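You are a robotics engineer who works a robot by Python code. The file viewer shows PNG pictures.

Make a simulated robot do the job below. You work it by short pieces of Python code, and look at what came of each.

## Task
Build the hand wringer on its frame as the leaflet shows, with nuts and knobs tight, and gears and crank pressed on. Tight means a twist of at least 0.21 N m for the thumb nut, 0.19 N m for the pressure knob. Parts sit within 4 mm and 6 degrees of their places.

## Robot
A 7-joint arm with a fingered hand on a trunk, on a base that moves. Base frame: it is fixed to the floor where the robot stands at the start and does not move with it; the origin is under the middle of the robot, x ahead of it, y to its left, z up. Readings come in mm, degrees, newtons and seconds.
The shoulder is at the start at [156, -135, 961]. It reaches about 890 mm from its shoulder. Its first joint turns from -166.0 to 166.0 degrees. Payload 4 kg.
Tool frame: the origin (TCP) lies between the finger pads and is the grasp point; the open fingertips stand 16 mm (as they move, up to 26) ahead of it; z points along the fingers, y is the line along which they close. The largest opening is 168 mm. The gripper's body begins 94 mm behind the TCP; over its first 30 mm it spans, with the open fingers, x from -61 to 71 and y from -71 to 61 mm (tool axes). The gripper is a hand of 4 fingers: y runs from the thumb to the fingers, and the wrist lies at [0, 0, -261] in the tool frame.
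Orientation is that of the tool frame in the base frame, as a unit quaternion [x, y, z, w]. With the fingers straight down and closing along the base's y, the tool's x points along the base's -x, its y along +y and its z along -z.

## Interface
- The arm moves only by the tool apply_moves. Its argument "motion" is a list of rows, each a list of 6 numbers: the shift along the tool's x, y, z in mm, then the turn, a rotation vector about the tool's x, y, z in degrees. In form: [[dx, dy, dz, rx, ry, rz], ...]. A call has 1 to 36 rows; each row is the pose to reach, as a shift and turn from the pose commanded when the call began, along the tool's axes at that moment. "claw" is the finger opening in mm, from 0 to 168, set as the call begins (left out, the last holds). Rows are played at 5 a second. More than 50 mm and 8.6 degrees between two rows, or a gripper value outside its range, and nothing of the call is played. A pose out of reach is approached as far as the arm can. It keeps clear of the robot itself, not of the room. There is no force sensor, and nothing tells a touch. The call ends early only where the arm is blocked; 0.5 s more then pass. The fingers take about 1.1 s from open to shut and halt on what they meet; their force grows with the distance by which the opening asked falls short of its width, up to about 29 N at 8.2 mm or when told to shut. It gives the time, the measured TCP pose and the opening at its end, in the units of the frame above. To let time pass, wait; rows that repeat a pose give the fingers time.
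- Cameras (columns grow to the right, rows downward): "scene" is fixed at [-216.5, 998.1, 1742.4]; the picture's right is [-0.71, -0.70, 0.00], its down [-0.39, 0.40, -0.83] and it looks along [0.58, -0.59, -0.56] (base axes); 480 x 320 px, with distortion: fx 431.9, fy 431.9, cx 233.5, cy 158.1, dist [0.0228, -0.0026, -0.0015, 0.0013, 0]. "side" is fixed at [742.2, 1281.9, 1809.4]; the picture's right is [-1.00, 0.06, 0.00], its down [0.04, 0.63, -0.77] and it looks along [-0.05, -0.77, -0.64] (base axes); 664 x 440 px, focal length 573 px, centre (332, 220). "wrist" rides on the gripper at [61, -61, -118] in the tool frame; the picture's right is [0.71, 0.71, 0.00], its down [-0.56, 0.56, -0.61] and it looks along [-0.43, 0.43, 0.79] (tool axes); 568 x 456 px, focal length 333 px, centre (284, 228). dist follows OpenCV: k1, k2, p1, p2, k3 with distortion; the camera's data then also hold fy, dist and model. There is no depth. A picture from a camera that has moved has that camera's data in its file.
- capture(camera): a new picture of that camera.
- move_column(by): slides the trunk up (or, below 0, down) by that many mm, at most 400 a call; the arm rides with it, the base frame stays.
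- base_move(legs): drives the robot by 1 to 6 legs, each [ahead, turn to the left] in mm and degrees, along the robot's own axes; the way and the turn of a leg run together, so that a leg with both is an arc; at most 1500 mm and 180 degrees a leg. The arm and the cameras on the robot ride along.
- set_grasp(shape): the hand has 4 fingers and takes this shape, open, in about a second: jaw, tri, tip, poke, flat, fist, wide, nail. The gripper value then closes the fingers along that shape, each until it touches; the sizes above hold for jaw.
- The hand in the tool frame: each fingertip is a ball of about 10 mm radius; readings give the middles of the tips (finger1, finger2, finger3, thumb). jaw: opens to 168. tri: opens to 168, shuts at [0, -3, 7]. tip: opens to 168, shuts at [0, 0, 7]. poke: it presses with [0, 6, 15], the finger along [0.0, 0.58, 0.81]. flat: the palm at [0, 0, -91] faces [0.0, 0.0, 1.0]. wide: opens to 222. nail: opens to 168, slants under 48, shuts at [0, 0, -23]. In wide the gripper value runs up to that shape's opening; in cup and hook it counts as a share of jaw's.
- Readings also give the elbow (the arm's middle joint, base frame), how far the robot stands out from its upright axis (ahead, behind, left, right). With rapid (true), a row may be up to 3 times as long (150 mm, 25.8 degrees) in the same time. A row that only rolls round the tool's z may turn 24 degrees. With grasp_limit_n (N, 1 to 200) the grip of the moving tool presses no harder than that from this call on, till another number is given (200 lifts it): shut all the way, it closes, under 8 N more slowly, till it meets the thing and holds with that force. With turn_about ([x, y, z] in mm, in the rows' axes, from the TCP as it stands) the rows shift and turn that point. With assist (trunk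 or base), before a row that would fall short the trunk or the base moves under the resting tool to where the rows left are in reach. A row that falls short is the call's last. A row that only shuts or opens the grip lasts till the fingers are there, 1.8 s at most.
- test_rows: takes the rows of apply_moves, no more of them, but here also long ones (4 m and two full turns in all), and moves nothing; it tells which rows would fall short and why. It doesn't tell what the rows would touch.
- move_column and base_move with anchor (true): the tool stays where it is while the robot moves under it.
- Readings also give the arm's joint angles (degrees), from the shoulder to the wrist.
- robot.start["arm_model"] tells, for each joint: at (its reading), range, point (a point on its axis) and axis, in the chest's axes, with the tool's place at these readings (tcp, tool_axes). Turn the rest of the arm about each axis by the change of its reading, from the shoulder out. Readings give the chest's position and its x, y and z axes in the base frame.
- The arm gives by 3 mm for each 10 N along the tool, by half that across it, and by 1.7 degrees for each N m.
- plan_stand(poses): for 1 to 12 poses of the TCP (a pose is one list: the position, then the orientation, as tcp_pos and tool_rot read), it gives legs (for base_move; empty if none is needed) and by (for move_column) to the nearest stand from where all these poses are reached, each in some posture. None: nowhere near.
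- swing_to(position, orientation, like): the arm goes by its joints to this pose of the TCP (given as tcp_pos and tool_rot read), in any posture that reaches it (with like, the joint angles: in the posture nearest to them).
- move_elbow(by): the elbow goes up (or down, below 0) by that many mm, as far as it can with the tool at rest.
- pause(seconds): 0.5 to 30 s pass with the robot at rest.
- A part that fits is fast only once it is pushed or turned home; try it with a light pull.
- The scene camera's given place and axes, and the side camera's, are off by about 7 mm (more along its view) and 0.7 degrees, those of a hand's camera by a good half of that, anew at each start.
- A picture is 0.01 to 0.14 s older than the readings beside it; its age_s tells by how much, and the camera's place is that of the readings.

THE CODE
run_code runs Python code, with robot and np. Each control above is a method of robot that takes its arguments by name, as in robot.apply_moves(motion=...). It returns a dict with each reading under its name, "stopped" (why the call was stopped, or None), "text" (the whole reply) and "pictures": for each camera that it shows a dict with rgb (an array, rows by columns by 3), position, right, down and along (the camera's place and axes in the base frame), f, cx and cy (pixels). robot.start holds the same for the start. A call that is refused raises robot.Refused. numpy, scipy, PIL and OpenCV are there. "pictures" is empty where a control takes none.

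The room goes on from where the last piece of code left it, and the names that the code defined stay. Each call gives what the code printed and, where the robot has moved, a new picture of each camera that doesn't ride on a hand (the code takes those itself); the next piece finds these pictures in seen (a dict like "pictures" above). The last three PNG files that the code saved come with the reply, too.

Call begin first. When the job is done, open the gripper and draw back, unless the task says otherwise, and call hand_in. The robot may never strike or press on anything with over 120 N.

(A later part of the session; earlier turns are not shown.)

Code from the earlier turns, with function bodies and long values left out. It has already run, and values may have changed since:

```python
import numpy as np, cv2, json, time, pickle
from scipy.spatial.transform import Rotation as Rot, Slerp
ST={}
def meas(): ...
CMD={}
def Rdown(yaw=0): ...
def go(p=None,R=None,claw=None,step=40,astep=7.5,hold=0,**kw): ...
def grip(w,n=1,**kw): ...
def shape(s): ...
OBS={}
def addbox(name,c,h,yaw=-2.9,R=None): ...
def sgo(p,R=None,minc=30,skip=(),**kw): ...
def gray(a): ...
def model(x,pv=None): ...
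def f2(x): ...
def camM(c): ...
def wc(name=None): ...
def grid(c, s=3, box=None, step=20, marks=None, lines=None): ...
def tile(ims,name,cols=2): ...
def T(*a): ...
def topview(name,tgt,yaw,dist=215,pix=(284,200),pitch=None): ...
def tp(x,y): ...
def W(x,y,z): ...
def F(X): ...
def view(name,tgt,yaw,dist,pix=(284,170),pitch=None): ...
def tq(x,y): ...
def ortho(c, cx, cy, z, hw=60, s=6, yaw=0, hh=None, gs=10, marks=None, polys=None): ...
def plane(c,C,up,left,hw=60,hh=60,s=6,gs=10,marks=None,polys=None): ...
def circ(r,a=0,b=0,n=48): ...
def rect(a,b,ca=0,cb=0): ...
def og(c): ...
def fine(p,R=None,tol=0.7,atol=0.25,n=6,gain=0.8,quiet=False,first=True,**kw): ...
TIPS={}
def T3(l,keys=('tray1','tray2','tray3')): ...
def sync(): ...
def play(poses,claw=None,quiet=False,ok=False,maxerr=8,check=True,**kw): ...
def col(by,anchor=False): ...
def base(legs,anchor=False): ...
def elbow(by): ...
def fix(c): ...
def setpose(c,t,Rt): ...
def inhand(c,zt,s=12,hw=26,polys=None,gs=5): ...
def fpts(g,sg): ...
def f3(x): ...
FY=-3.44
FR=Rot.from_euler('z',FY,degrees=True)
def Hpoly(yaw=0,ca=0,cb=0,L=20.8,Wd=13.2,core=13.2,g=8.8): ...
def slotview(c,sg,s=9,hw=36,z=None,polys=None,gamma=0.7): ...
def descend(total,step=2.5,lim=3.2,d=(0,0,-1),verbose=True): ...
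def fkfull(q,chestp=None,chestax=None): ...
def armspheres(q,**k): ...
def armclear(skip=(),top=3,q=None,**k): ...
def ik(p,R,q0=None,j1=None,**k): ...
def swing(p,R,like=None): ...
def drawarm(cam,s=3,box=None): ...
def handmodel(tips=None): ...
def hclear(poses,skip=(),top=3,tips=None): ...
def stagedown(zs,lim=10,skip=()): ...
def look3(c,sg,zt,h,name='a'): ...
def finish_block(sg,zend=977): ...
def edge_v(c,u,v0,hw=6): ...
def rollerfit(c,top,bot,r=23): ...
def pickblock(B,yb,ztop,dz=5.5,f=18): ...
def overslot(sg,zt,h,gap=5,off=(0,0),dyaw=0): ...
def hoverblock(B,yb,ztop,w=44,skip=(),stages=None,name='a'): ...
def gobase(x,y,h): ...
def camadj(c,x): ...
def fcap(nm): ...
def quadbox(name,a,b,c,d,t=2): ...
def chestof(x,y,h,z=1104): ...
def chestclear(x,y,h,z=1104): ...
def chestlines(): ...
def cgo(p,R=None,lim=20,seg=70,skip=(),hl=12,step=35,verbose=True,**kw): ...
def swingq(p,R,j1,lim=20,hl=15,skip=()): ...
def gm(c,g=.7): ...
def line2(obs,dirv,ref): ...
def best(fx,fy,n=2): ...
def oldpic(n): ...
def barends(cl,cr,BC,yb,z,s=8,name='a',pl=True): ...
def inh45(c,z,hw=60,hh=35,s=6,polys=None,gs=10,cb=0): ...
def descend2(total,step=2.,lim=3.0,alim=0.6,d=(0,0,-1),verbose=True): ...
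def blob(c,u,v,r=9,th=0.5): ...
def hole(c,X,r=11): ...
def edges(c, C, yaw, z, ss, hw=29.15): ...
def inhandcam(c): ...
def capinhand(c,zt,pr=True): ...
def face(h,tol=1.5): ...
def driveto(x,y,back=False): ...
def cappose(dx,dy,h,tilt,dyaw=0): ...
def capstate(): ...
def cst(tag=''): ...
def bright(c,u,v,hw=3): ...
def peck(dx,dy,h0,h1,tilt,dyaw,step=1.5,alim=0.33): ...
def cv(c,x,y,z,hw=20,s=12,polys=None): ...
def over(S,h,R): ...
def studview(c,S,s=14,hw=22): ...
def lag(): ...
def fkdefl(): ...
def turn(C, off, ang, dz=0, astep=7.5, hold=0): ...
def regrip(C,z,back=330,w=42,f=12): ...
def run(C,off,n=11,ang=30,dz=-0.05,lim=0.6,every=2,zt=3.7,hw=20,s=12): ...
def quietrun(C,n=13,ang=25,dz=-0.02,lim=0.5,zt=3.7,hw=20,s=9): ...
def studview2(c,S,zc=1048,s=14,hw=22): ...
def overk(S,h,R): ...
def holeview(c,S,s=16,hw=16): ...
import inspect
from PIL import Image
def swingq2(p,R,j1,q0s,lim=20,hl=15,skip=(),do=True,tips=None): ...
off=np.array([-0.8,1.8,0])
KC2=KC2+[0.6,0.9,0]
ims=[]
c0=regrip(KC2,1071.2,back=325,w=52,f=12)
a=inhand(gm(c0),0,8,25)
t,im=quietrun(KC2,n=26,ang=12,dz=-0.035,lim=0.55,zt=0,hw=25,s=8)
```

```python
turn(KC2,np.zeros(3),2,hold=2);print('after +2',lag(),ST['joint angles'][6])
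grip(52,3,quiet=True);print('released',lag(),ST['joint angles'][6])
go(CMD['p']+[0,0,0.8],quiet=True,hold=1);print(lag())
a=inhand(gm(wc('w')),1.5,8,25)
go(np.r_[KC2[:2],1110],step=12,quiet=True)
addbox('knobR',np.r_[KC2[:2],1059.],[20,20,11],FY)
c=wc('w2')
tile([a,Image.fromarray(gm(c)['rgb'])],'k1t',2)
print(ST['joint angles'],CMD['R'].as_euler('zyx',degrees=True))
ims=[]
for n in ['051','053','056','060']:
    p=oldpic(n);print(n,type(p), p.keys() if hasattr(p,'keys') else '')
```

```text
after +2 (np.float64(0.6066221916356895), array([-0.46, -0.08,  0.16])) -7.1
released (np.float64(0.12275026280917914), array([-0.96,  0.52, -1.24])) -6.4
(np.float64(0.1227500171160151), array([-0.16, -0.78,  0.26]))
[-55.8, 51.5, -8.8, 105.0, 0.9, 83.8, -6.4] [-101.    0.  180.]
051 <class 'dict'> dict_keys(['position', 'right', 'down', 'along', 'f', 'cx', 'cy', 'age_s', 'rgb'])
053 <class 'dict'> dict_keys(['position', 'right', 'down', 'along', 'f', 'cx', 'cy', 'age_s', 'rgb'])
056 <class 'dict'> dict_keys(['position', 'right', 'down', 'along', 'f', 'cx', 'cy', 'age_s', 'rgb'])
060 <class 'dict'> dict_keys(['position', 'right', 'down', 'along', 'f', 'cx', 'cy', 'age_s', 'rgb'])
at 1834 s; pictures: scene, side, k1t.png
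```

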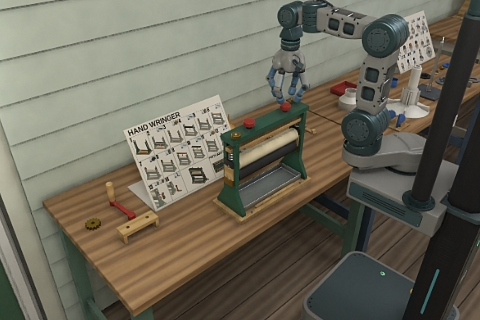

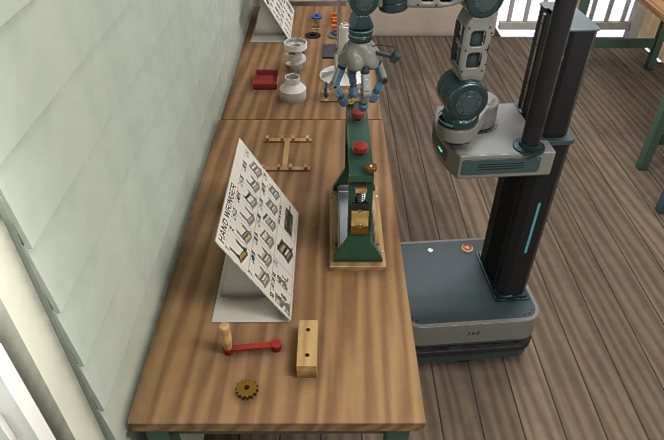

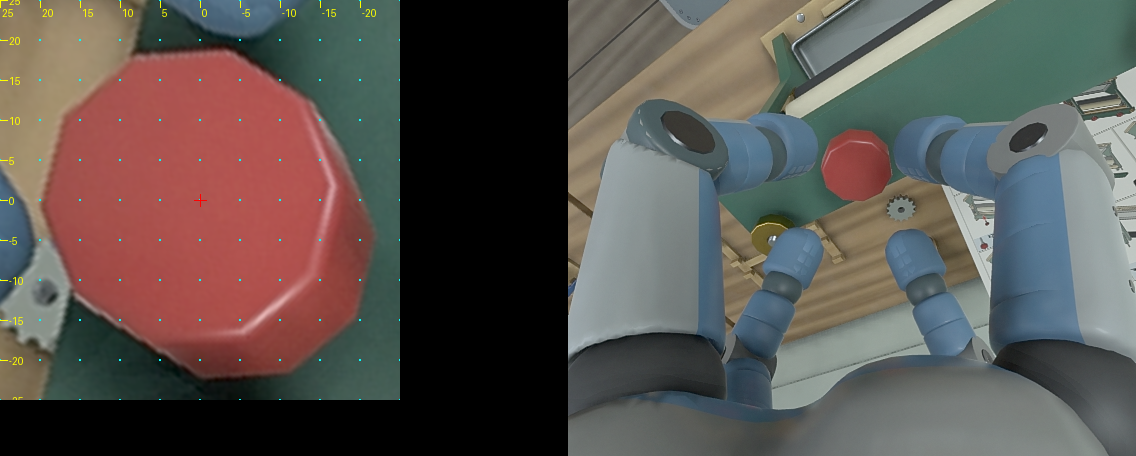

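```python
ims=[Image.fromarray(oldpic(n)['rgb']).resize((852,684),Image.LANCZOS) for n in ['051','053','056','060']]
tile(ims,'leafs',2)
```

```text
at 1834 s; pictures: leafs.png
```

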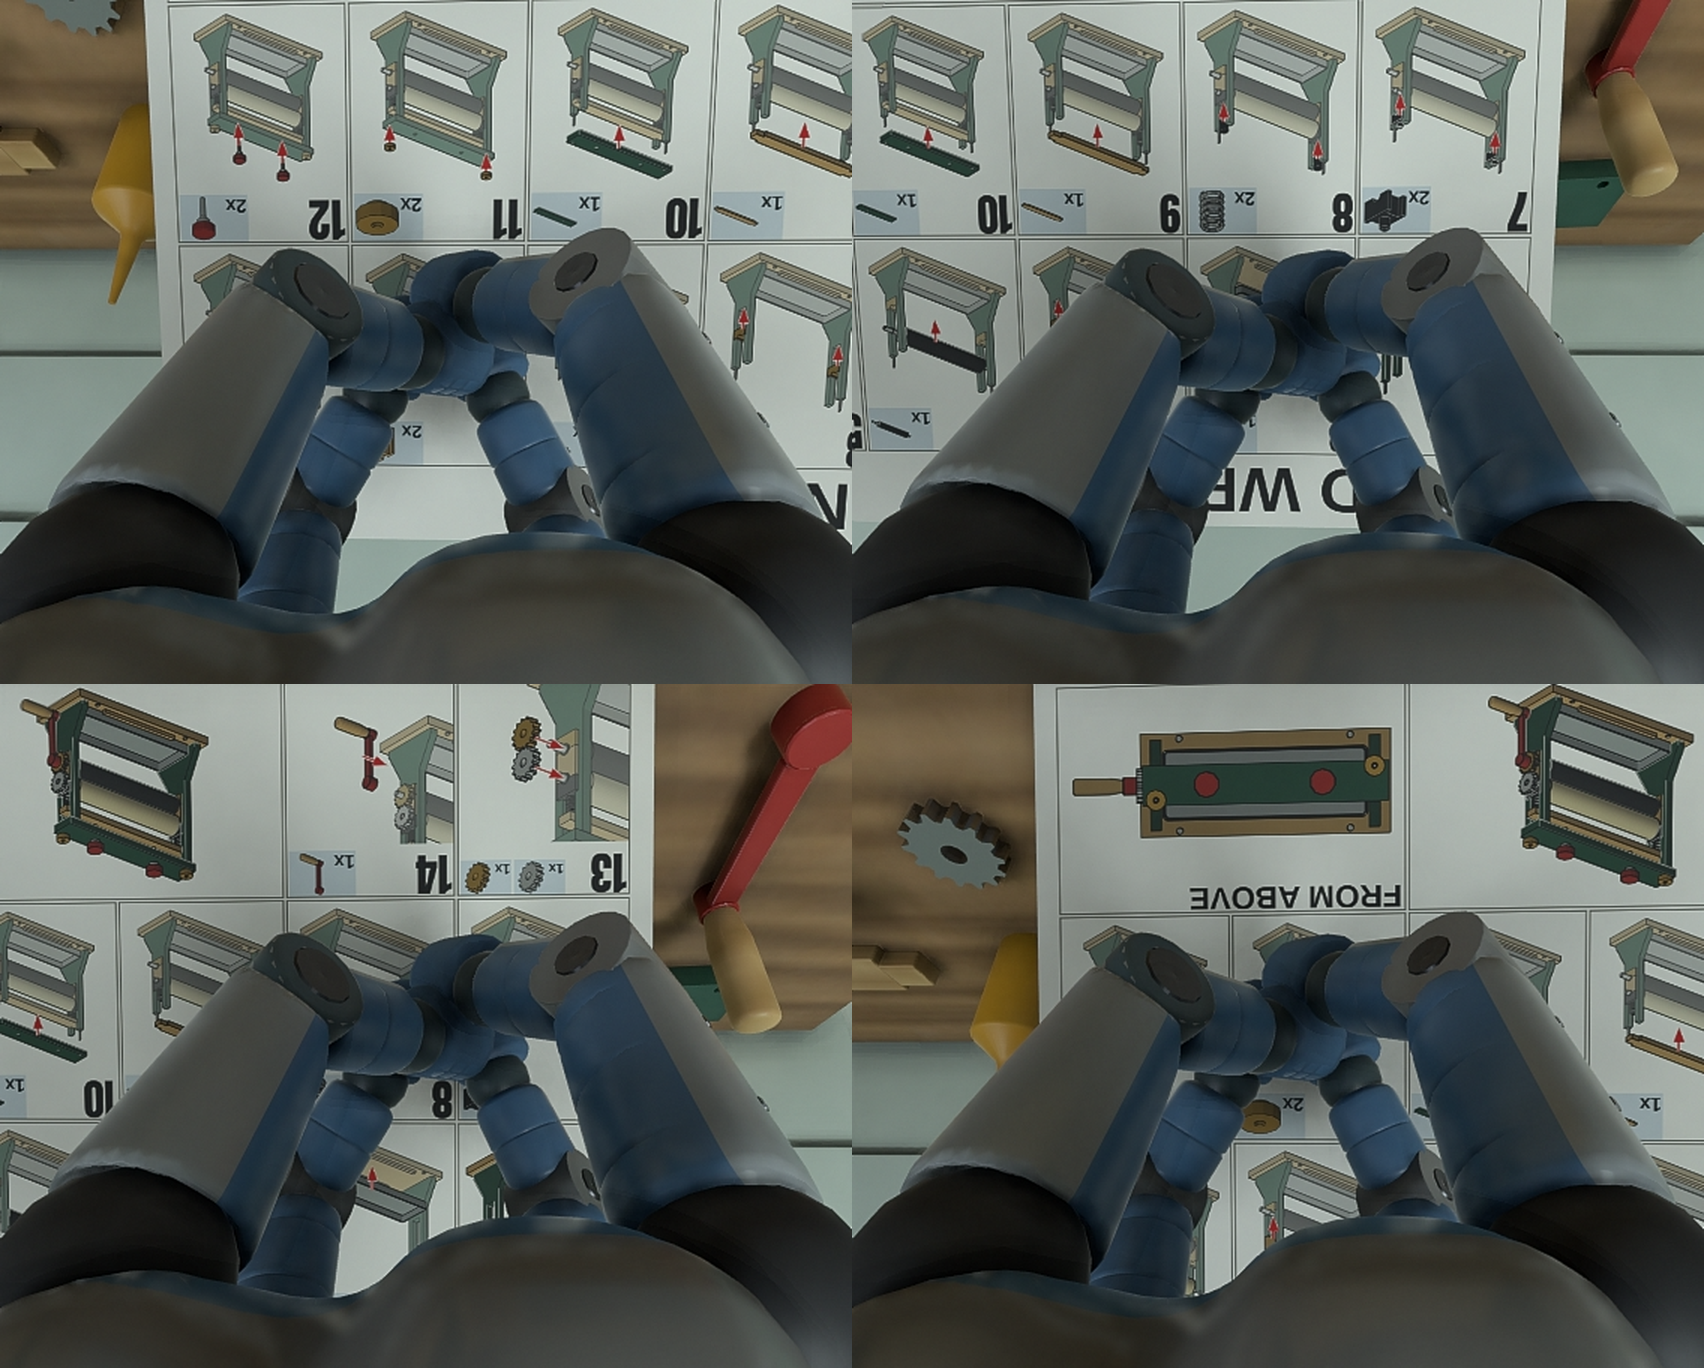

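```python
a=Image.fromarray(oldpic('056')['rgb']).crop((0,0,430,145)).rotate(180).resize((430*4,145*4),Image.LANCZOS)
b=Image.fromarray(oldpic('060')['rgb']).crop((130,0,568,150)).rotate(180).resize((438*4,150*4),Image.LANCZOS)
tile([a,b],'leafs',1)
```

```text
at 1834 s; pictures: leafs.png
```

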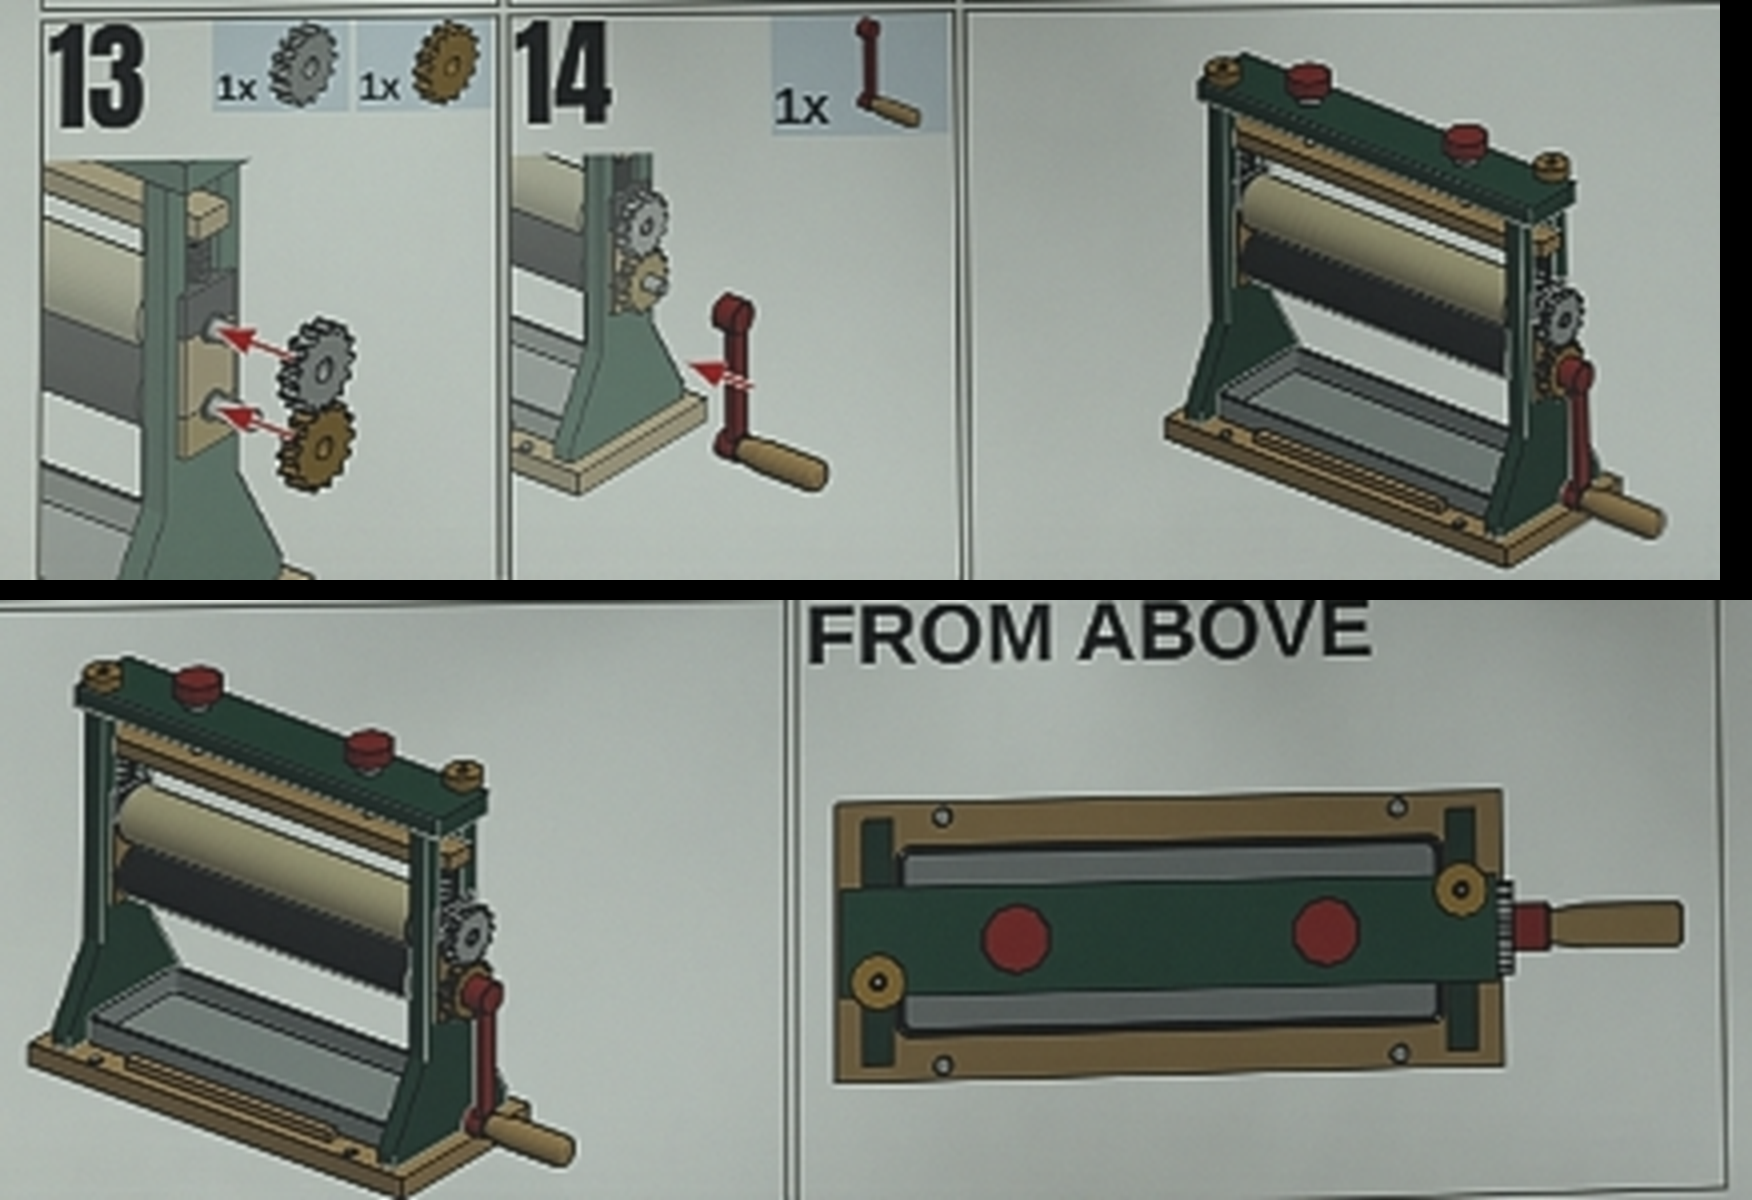

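```python
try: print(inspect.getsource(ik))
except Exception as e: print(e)
print([ (j.get('range')) for j in robot.start['arm_model']['joints']] if 'joints' in robot.start['arm_model'] else robot.start['arm_model'])
UY=FR.apply([0,1,0]);UX=FR.apply([1,0,0]);UZ=np.array([0,0,1.])
def Rside(roll=0):
    # tool z along frame +y; roll=0: camera (tool (+1,-1)/sqrt2) straight up
    z=UY;up=UZ;s=np.cross(z,up)
    x=(up+s)/2**.5;y=np.cross(z,x)
    R=Rot.from_matrix(np.c_[x,y,z])
    return R*Rot.from_euler('z',roll,degrees=True)
R=Rside();print(R.apply([61,-61,-118]))
JL=W(0,-183,890);JU=W(0,-183,935)
for st in [(150,-240,0),(150,-400,0),(150,-500,0),(150,-600,0),(150,-500,30),(150,-600,30),(150,-700,30),(150,-700,60)]:
    out=[]
    for j1 in [30,0,-30,-60]:
        best=None
        for q5 in [-60,60]:
            q,r=ik(JL,R,np.array([j1,20,30,90,q5,20,0.]),j1,**chestof(*st))
            if best is None or r<best[1]: best=(q,r)
        if best[1]<1: out.append(best[0].round().astype(int).tolist())
    print(st,out)
```

```text
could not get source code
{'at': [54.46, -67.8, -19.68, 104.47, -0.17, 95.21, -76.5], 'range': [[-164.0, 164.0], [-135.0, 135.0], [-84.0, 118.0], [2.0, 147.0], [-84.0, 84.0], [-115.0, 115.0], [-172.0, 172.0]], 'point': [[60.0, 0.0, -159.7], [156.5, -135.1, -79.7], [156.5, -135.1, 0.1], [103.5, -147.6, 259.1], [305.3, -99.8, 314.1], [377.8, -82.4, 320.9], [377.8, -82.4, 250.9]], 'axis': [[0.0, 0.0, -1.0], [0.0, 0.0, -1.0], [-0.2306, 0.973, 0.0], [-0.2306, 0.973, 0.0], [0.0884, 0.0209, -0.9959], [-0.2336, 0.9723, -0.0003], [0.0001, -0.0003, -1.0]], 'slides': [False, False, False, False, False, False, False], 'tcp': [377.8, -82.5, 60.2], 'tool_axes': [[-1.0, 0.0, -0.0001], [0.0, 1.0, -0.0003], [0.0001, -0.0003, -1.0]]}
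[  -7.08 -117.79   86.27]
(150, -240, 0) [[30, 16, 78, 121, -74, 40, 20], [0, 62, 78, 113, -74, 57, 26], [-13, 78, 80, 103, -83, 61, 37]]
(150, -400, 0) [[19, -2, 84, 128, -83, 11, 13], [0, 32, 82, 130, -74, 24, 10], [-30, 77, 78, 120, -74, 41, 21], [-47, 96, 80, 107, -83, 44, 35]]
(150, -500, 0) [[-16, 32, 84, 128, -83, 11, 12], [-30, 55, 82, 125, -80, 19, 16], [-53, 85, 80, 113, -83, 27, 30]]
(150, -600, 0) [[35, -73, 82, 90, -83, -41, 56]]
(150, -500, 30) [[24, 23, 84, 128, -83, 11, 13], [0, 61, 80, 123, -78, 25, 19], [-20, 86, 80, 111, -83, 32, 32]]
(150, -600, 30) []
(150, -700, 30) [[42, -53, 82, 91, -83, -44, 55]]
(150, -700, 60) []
at 1834 s; pictures: none, as the robot has not moved
```

```python
import time
RNG=np.array(robot.start['arm_model']['range'])
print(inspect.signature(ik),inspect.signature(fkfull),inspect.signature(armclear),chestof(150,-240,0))
def marg(q): return float(np.min(np.minimum(q-RNG[:,0],RNG[:,1]-q)))
def clearat(q,st,z=1101,skip=()):
    sv={k:ST[k] for k in ['chest position','chest axes']}
    ch=chestof(*st,z) 
    ks=list(ch.keys())
    ST['chest position']=list(ch[ks[0]]);h=np.radians(st[2]);ST['chest axes']=np.array([[np.cos(h),np.sin(h),0],[-np.sin(h),np.cos(h),0],[0,0,1]]).tolist() if not isinstance(sv['chest axes'],dict) else None
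    try: r=armclear(q=q,skip=skip);J=fkfull(q)
    finally: ST.update(sv)
    return r,J
print(ST['chest axes'])
t0=time.time();res=[]
P0=W(0,-200,910)
for st in [(150,-240,0),(100,-240,0),(200,-240,0),(150,-100,0),(150,-240,-20),(150,-350,0),(100,-500,0),(150,-700,0),(150,-800,0),(150,-900,30),(150,-1000,45),(150,-800,20),(200,-1000,60)]:
    out=[]
    for j1 in [60,30,0,-30,-60]:
        for seed in [[j1,20,70,110,-70,40,0.],[j1,-40,60,80,-50,-40,0.]]:
            q,r=ik(P0,R,np.array(seed),j1,**chestof(*st))
            if r<0.5: out.append((round(marg(q)),q.round().astype(int).tolist()))
    out.sort(reverse=True);print(st,out[:2])
print(time.time()-t0)
```

```text
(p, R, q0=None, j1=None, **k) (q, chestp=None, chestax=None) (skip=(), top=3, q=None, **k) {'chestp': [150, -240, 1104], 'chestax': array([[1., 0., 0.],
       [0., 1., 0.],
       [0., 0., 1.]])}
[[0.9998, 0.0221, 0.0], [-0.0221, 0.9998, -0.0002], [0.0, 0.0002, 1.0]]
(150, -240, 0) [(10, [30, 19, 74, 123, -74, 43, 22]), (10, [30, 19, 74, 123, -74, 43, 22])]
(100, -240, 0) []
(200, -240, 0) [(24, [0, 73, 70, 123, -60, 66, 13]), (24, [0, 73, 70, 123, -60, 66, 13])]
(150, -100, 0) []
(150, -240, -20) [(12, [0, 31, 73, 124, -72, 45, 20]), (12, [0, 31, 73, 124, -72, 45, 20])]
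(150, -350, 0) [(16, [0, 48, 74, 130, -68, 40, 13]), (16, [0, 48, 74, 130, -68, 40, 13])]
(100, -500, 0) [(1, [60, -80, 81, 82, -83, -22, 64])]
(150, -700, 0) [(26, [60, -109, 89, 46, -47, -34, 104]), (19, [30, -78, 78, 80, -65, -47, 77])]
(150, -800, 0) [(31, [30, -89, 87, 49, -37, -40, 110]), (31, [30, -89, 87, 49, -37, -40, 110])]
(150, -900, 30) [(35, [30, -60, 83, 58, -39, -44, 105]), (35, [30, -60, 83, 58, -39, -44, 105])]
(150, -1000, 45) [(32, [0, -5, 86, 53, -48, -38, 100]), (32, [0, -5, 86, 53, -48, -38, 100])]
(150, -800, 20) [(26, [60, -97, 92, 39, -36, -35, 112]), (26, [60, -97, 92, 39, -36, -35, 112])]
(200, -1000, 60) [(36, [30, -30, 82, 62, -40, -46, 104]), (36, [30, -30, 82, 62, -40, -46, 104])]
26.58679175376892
at 1834 s; pictures: none, as the robot has not moved
```

```python
for st in [(200,-240,0),(230,-240,0),(255,-240,0),(230,-300,0),(230,-180,0)]:
    print(st,chestclear(*st))
    for j1 in [30,10,-10]:
        o=[]
        for P in [W(0,-183,890),W(0,-183,935),W(0,-280,910)]:
            q,r=ik(P,R,np.array([j1,70,70,120,-60,60,10.]),j1,**chestof(*st))
            o.append((q.round().astype(int).tolist(),round(r,1),armclear(q=q,**chestof(*st))[0]))
        print('  ',o)
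q,r=ik(W(0,-183,890),R,np.array([10,70,70,120,-60,60,10.]),10,**chestof(230,-240,0))
print(np.round(fkfull(q,**chestof(230,-240,0))[0]))
```

```text
(200, -240, 0) [('table', 115)]
   [([30, 25, 77, 130, -60, 44, 5], 0.0, ('table', 94)), ([30, 25, 67, 139, -61, 45, 7], 0.0, ('cap', 119)), ([30, 39, 71, 120, -66, 63, 18], 0.0, ('table', 113))]
   [([10, 57, 74, 127, -55, 56, 5], 0.0, ('cap', 71)), ([10, 57, 64, 135, -57, 58, 7], 0.0, ('cap', 71)), ([10, 68, 74, 110, -76, 74, 31], 0.0, ('cap', 73))]
   [([-10, 83, 75, 116, -63, 67, 16], 0.0, ('cap', 44)), ([-10, 83, 66, 123, -66, 68, 20], 0.0, ('cap', 44)), ([5, 73, 76, 106, -83, 75, 38], 0.8, ('cap', 64))]
(230, -240, 0) [('table', 101)]
   [([30, 31, 77, 135, -50, 46, -4], 0.0, ('table', 96)), ([30, 31, 66, 144, -52, 47, -2], 0.0, ('cap', 103)), ([30, 44, 69, 125, -55, 67, 8], 0.0, ('cap', 107))]
   [([10, 62, 73, 131, -44, 59, -5], 0.0, ('cap', 54)), ([10, 63, 62, 139, -46, 61, -3], 0.0, ('cap', 54)), ([10, 73, 71, 115, -63, 78, 18], 0.0, ('cap', 58))]
   [([-10, 88, 72, 121, -51, 70, 5], 0.0, ('cap', 21)), ([-10, 89, 63, 128, -55, 72, 9], 0.0, ('cap', 21)), ([0, 85, 76, 105, -83, 82, 38], 0.4, ('cap', 37))]
(255, -240, 0) [('table', 95)]
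   [([30, 36, 77, 138, -42, 47, -12], 0.0, ('cap', 94)), ([26, 44, 65, 146, -41, 52, -11], 0.6, ('cap', 84)), ([30, 49, 67, 128, -45, 69, -2], 0.0, ('cap', 99))]
   [([10, 67, 72, 133, -35, 60, -14], 0.0, ('cap', 45)), ([10, 68, 61, 141, -37, 63, -11], 0.0, ('cap', 45)), ([10, 76, 68, 118, -51, 80, 6], 0.0, ('cap', 49))]
   [([-10, 92, 70, 123, -41, 72, -5], 0.0, ('cap', 7)), ([-10, 93, 61, 131, -45, 74, -1], 0.0, ('cap', 7)), ([-3, 93, 76, 104, -83, 87, 38], 0.3, ('cap', 20))]
(230, -300, 0) [('table', 100)]
   [([30, 18, 83, 139, -56, 32, -7], 0.0, ('nb', 93)), ([9, 55, 67, 146, -45, 48, -8], 2.2, ('cap', 99)), ([30, 38, 70, 135, -49, 55, -2], 0.0, ('nb', 84))]
   [([10, 54, 77, 138, -44, 46, -11], 0.0, ('table', 97)), ([7, 59, 66, 146, -44, 49, -9], 0.3, ('cap', 94)), ([10, 67, 67, 129, -47, 67, -1], 0.0, ('cap', 105))]
   [([-10, 82, 73, 131, -44, 58, -6], 0.0, ('cap', 56)), ([-10, 83, 63, 139, -46, 60, -3], 0.0, ('cap', 56)), ([-10, 92, 70, 116, -62, 77, 17], 0.0, ('cap', 59))]
(230, -180, 0) [('table', 102)]
   [([30, 39, 74, 127, -52, 58, 2], 0.0, ('cap', 61)), ([30, 40, 64, 135, -54, 60, 5], 0.0, ('cap', 61)), ([30, 50, 74, 110, -75, 76, 30], 0.0, ('cap', 64))]
   [([10, 68, 72, 120, -52, 70, 5], 0.0, ('cap', 21)), ([10, 69, 63, 127, -56, 72, 9], 0.0, ('cap', 21)), ([24, 59, 76, 105, -83, 79, 38], 0.8, ('cap', 48))]
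   [([-10, 93, 79, 103, -78, 80, 33], 0.0, ('cap', 14)), ([-10, 93, 71, 110, -83, 80, 38], 0.0, ('cap', 14)), ([23, 60, 76, 105, -83, 79, 38], 2.0, ('cap', 47))]
[[ 290. -240.  944.]
 [ 454. -269. 1024.]
 [ 454. -269. 1104.]
 [ 533. -517. 1147.]
 [ 518. -469.  939.]
 [ 561. -432.  890.]
 [ 565. -362.  890.]]
at 1834 s; pictures: none, as the robot has not moved
```

```python
print(OBS['nb'][:2],OBS['rack'][:2],OBS['oil'][:2],OBS['oil2'][:2],OBS['leaf'][:2])
Rg=Rdown(-48.6)
cgo(np.array([600,-330,1110.]),Rg)
print(ST['joint angles'])
base([[52,0]])
print(ST['robot x, y, heading'],armclear())
for j1 in [0,-20,-40]:
    q,r=ik(np.array([831.5,-144,757]),Rg,np.array([j1,20,40,90,0,50,-30.]),j1);print(q.round(),round(r,1),armclear(q=q))
```

```text
(array([ 600., -950.,  900.]), array([200., 200., 170.])) (array([ 786., -387.,  750.]), array([85., 92., 14.])) (array([ 935.5, -155. ,  775. ]), array([29., 29., 40.])) (array([ 935.5, -155. ,  845. ]), array([ 7.,  7., 32.])) (array([838.25, 145.  , 872.25]), array([210.45, 152.13,   2.  ]))
[ 587.3 -139.7 1108.2] [-49.7, 57.4, -10.7, 107.1, -1.3, 83.7, -23.6] [('postR', 167)] ('knobR', 21)
[ 590.1 -203.5 1108.9] [-41.0, 59.3, -12.2, 108.3, -2.4, 83.9, -40.8] [('cap', 144)] ('nutR', 27)
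[ 595.6 -266.6 1112. ] [-31.9, 59.7, -10.9, 106.6, -3.2, 84.5, -57.0] [('cap', 123)] ('nutR', 31)
[ 600.  -330.5 1109.7] [-23.4, 58.0, -8.0, 104.2, 1.1, 83.7, -76.1] [('cap', 107)] ('nutR', 79)
[-23.4, 58.0, -8.0, 104.2, 1.1, 83.7, -76.1]
base t 1838.9 tcp [ 651.4 -329.9 1109.3] err [-0.6  0.1 -0.7] [-0.03  0.08 -0.12] w 52.0 q [-23.3, 58.4, -8.1, 104.3, -0.8, 83.8, -74.5] chz 1101.4 
[202.5, -239.4, 1.1]
[202.5, -239.4, 1.1] [('cap', 59), ('postR', 67), ('knobR', 74)]
[ -0. -12.  51.  95.  -0.  33. -29.] 0.0 [('leaf', 40), ('cap', 67), ('nutR', 68)]
[-20.  16.  52.  94.  -0.  34. -37.] 0.0 [('leaf', 40), ('cap', 59), ('nutR', 63)]
[-40.  43.  56.  85.  -0.  39. -43.] 0.0 [('leaf', 40), ('knobR', 60), ('cap', 66)]
at 1839 s; pictures: scene, side
```

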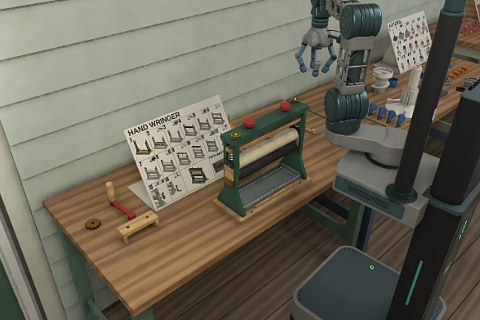

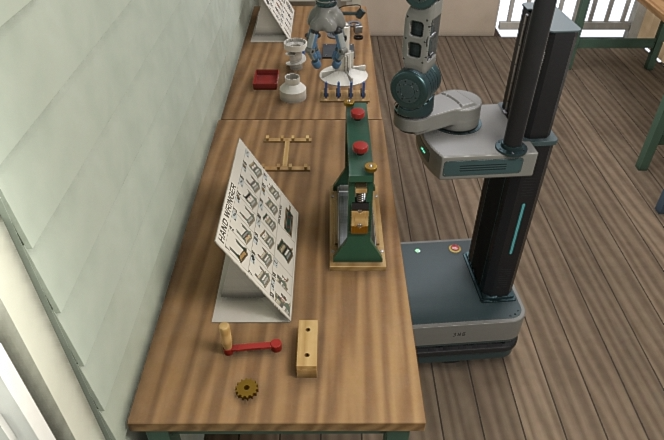

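```python
Rs=Rside()
print(TIPS.keys())
Pm=np.array([640,-380,1020.])
q1=swingq2(Pm,Rg,25,[25,10,10,110,0,60,-70],do=False)
swingq2(Pm,Rg,25,[25,10,10,110,0,60,-70])
for P in [W(0,-300,930),W(20,-320,950)]:
    q2=swingq2(P,Rs,30,[30,39,71,120,-66,63,18],do=False)
```

```text
dict_keys([('jaw', 168), ('jaw', 140), ('jaw', 110), ('jaw', 80), ('jaw', 60), ('jaw', 45), ('jaw', 35), ('jaw', 25), ('jaw', 15), ('jaw', 5), ('jaw', 0), ('tip', 168), ('tip', 140), ('tip', 110), ('tip', 80), ('tip', 60), ('tip', 45), ('tip', 35), ('tip', 25), ('tip', 15), ('tip', 5), ('tip', 0), ('nail', 168), ('nail', 140), ('nail', 110), ('nail', 80), ('nail', 60), ('nail', 45), ('nail', 35), ('nail', 25), ('nail', 15), ('nail', 5), ('nail', 0), ('tri', 168), ('tri', 140), ('tri', 110), ('tri', 80), ('tri', 60), ('tri', 45), ('tri', 35), ('tri', 25), ('tri', 15), ('tri', 5), ('tri', 0)])
plan [ 25.  -6. -16. 130.  -0.  66. -59.] ('cap', 50) ('nutR', 128) mid [ 665. -343. 1085.] [ 667. -354. 1065.] [ 661. -365. 1046.]
plan [ 25.  -6. -16. 130.  -0.  66. -59.] ('cap', 50) ('nutR', 128) mid [ 665. -343. 1085.] [ 667. -354. 1065.] [ 661. -365. 1046.]
swing t 1841.3 tcp [ 639.6 -379.8 1020. ] err [-0.4  0.2  0. ] [ 0.    0.   -0.07] w 52.0 q [25.2, -6.2, -16.2, 129.8, -0.2, 66.3, -59.1] chz 1100.9 
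[('cap', 104), ('postR', 118), ('nutR', 128)] [25.2, -6.2, -16.2, 129.8, -0.2, 66.3, -59.1]
plan [ 30.  44.  68. 119. -72.  68.  26.] ('nb', 100) ('j1', 78) mid [ 610. -367.  946.] [ 585. -342.  913.] [ 570. -313.  906.]
Traceback (most recent call last):
  File "code241", line 7, in <module>
    q2=swingq2(P,Rs,30,[30,39,71,120,-66,63,18],do=False)
  File "code220", line 3, in swingq2
    if e>1: raise Halt('ik %s %s'%(q,e))
            ^^^^^^^^^^^^^^^^^^^^^^^^^^^^
Halt: ik [ 39.44  28.47  66.43 116.84 -83.    62.8   37.28] 3.1639168193348657
at 1841 s; pictures: scene, side
```

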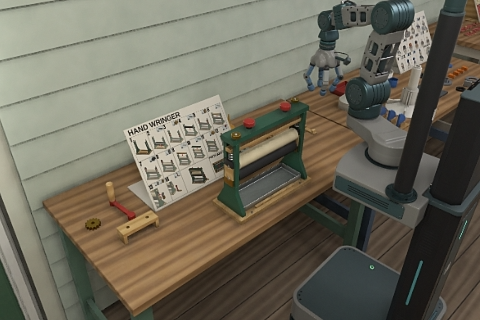

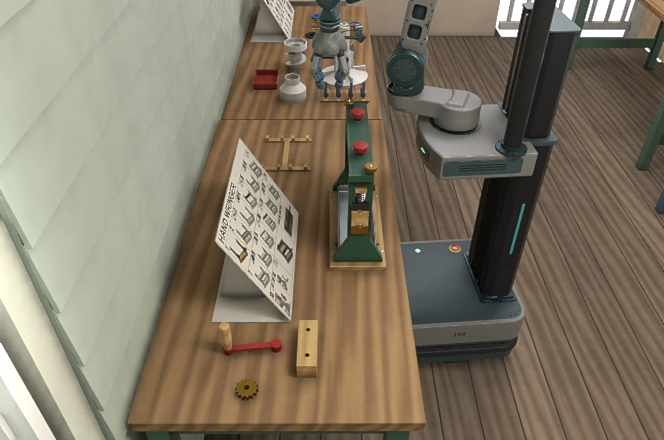

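```python
swingq2(W(0,-300,930),Rs,30,[30,39,71,120,-66,63,18])
go(W(0,-300,930),Rs,hold=1)
c1=wc('s1')
tile([Image.fromarray(gm(c1)['rgb']).resize((1136,912),Image.LANCZOS)],'k1t',1)
```

```text
plan [ 30.  44.  68. 119. -72.  68.  26.] ('nb', 100) ('j1', 78) mid [ 610. -367.  946.] [ 585. -342.  913.] [ 570. -313.  906.]
swing t 1844.5 tcp [ 569.2 -287.6  931.4] err [-0.05  0.9   1.4 ] [ 0.    0.18 -0.15] w 52.0 q [29.7, 44.3, 68.9, 118.6, -71.1, 67.9, 24.9] chz 1107.5 
[('nb', 102), ('cap', 119), ('table', 132)] [29.7, 44.3, 68.9, 118.6, -71.1, 67.9, 24.9]
 t 1845.7 tcp [ 569.9 -289.3  930.4] err [ 0.54 -0.52  0.4 ] [ 0.    0.18 -0.16] w 52.0 q [29.8, 44.0, 69.0, 118.4, -71.5, 67.8, 25.3] chz 1107.5
at 1846 s; pictures: scene, side, k1t.png
```

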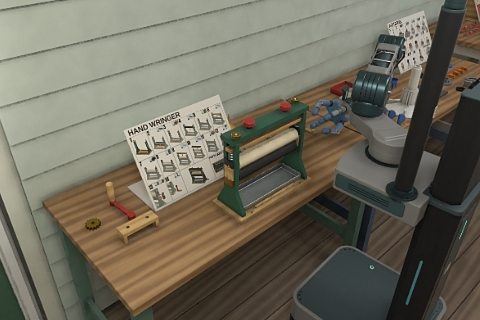

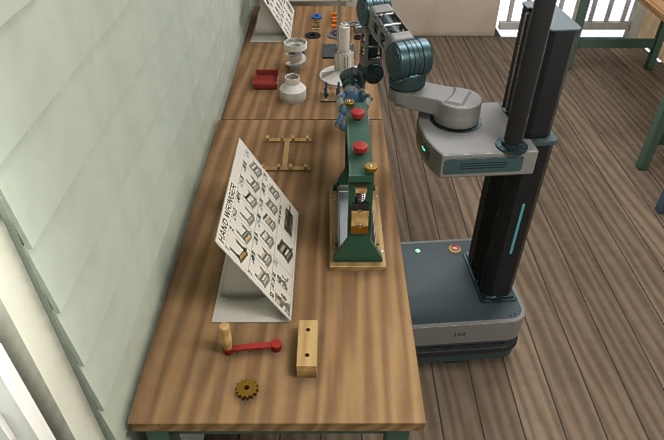

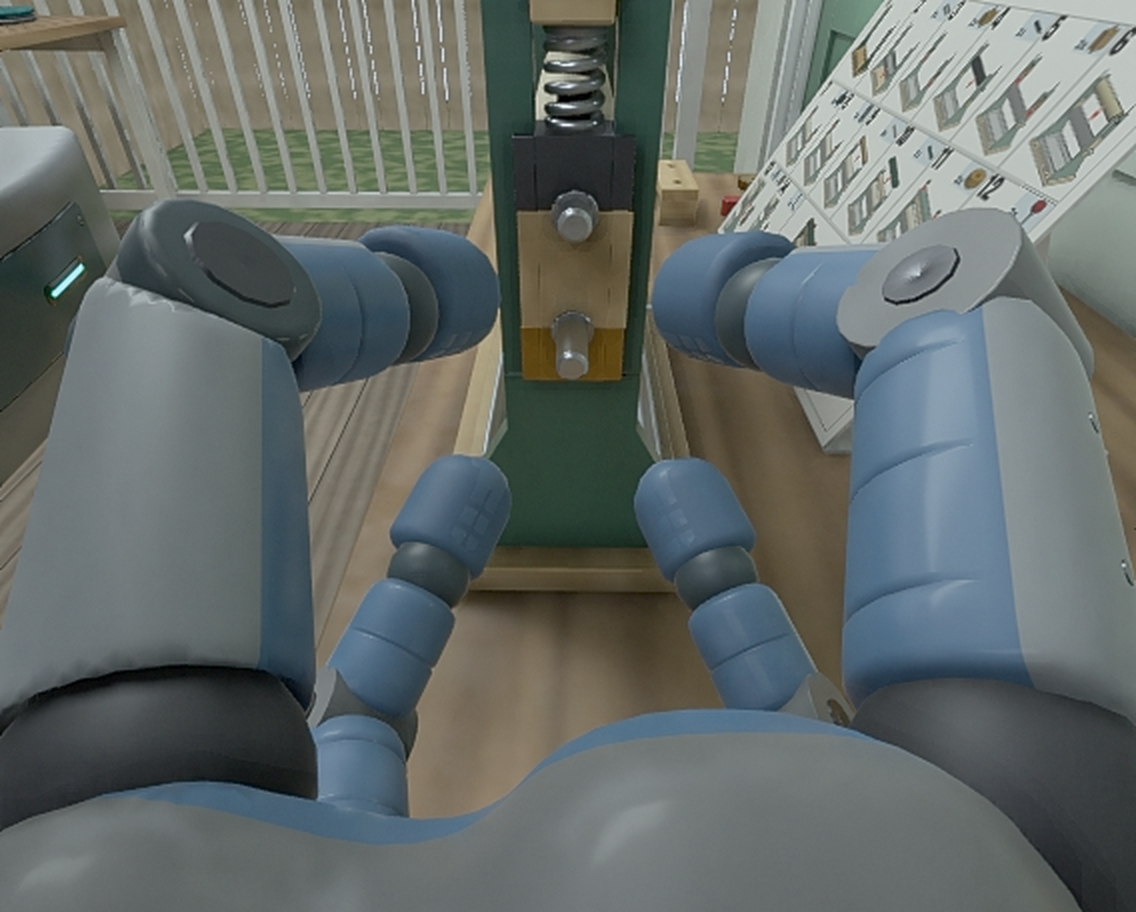

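```python
def sidego(x,y,z,roll=0,step=15,hold=1,**k):
    go(W(x,y,z),Rside(roll),step=step,astep=8,hold=hold,quiet=True,**k)
    print(F(meas()[0]),ST['joint angles'],ST['chest position'][2],armclear(top=2))
SV={}
for nm,(x,y,z,r) in dict(a=(0,-255,925,0),b=(0,-220,915,0),c=(0,-230,913,45),d=(0,-230,913,90)).items():
    sidego(x,y,z,r);SV[nm]=wc('sv'+nm)
tile([Image.fromarray(gm(SV[k])['rgb']).resize((852,684),Image.LANCZOS) for k in 'abcd'],'k1t',2)
```

```text
[   1.07 -255.48  925.  ] [24.6, 46.7, 67.9, 125.1, -62.6, 63.3, 15.1] 1107.5 [('cap', 104), ('postR', 120)]
[   1.37 -220.49  914.9 ] [21.0, 47.4, 69.9, 128.3, -57.9, 58.4, 8.7] 1107.5 [('cap', 95), ('postR', 111)]
[   0.06 -230.29  912.2 ] [23.8, 44.7, 70.3, 127.1, -58.7, 58.9, 54.7] 1107.5 [('cap', 102), ('table', 116)]
[   0.45 -230.07  913.3 ] [24.8, 42.7, 69.9, 127.6, -58.9, 58.2, 99.7] 1107.5 [('cap', 104), ('table', 118)]
at 1851 s; pictures: scene, side, k1t.png
```

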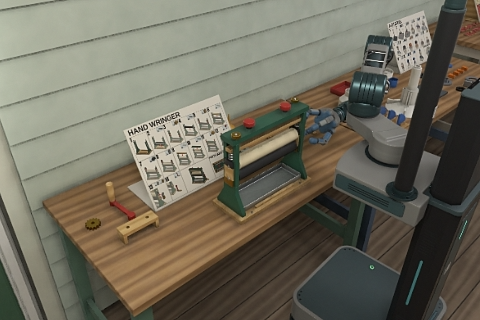

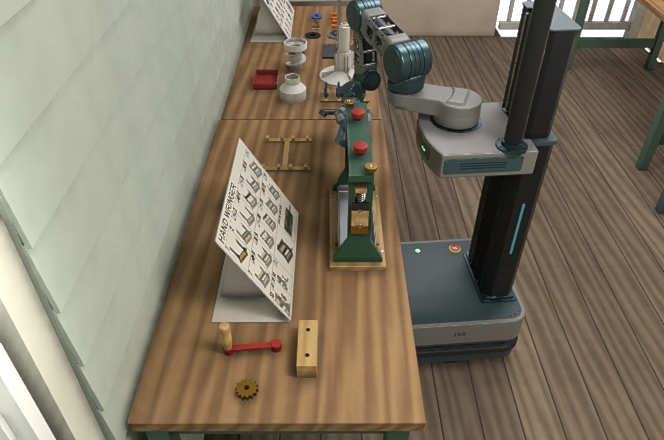

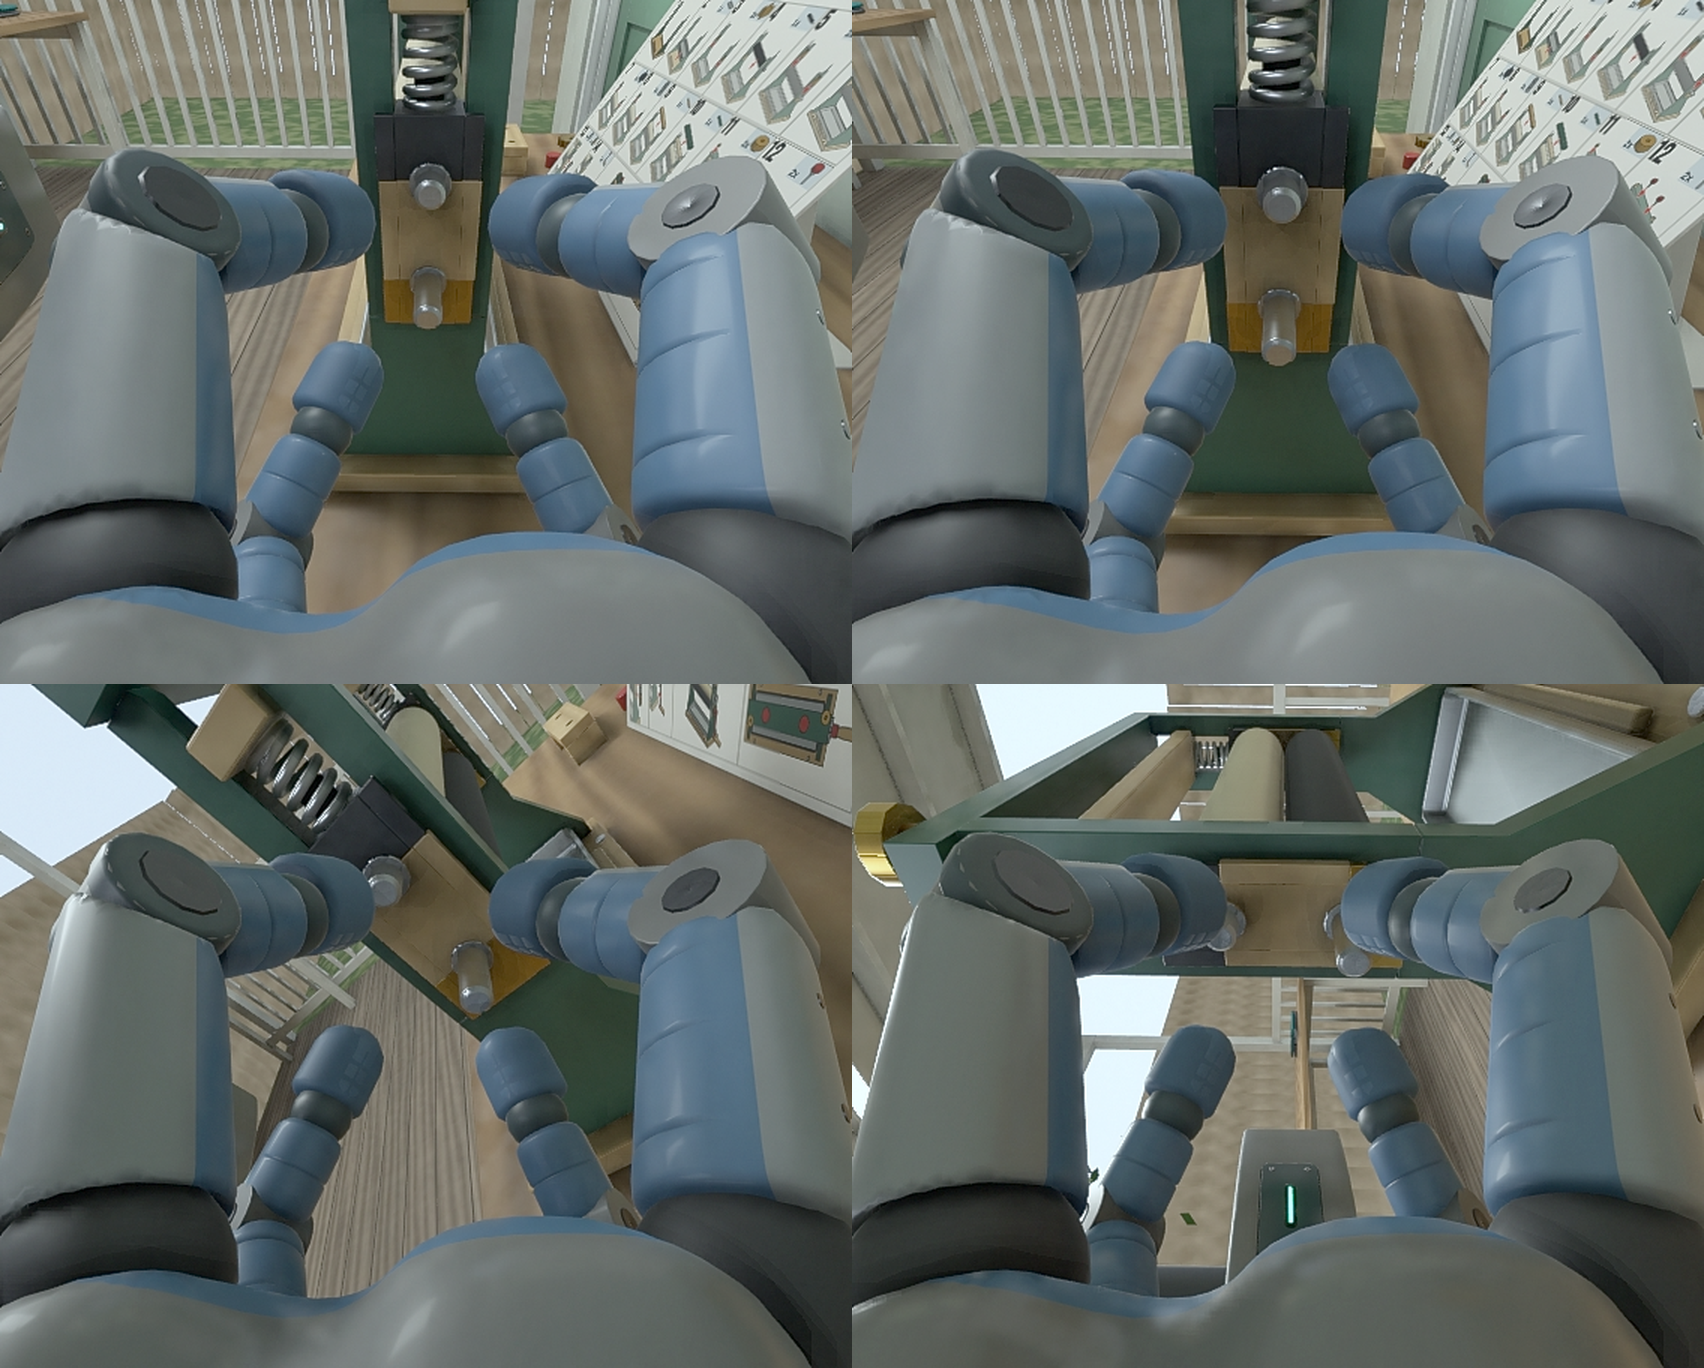

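```python
for nm,(x,y,z,r) in dict(e=(0,-230,890,90),f=(0,-215,935,90),g=(0,-215,935,0),h=(0,-230,890,0)).items():
    sidego(x,y,z,r);SV[nm]=wc('sv'+nm)
def pv(c,x,y,z,hw=14,s=14,polys=None): return plane(gm(c),W(x,y,z),UZ,-UX,hw,hw,s,5,None,polys)
ims=[pv(SV[k],0,-189,935,polys=[circ(6,0,0)]) for k in 'bcfg']+[pv(SV[k],0,-207,890,polys=[circ(6,0,0)]) for k in 'bceh']
tile(ims,'k1t',4)
```

```text
[  -1.75 -230.2   890.1 ] [24.9, 42.5, 74.9, 123.7, -57.7, 57.5, 97.9] 1107.5 [('table', 95), ('cap', 104)]
[   1.5  -214.28  935.2 ] [23.6, 42.7, 65.3, 133.4, -59.0, 56.6, 99.4] 1107.5 [('cap', 101), ('postR', 117)]
[   1.35 -215.09  935.7 ] [21.3, 46.6, 65.1, 132.7, -59.2, 58.3, 9.8] 1104.2 [('cap', 94), ('postR', 109)]
[  -0.54 -228.72  889.7 ] [22.9, 45.8, 75.1, 123.2, -57.9, 58.8, 8.6] 1104.2 [('table', 91), ('cap', 98)]
at 1857 s; pictures: scene, side, k1t.png
```

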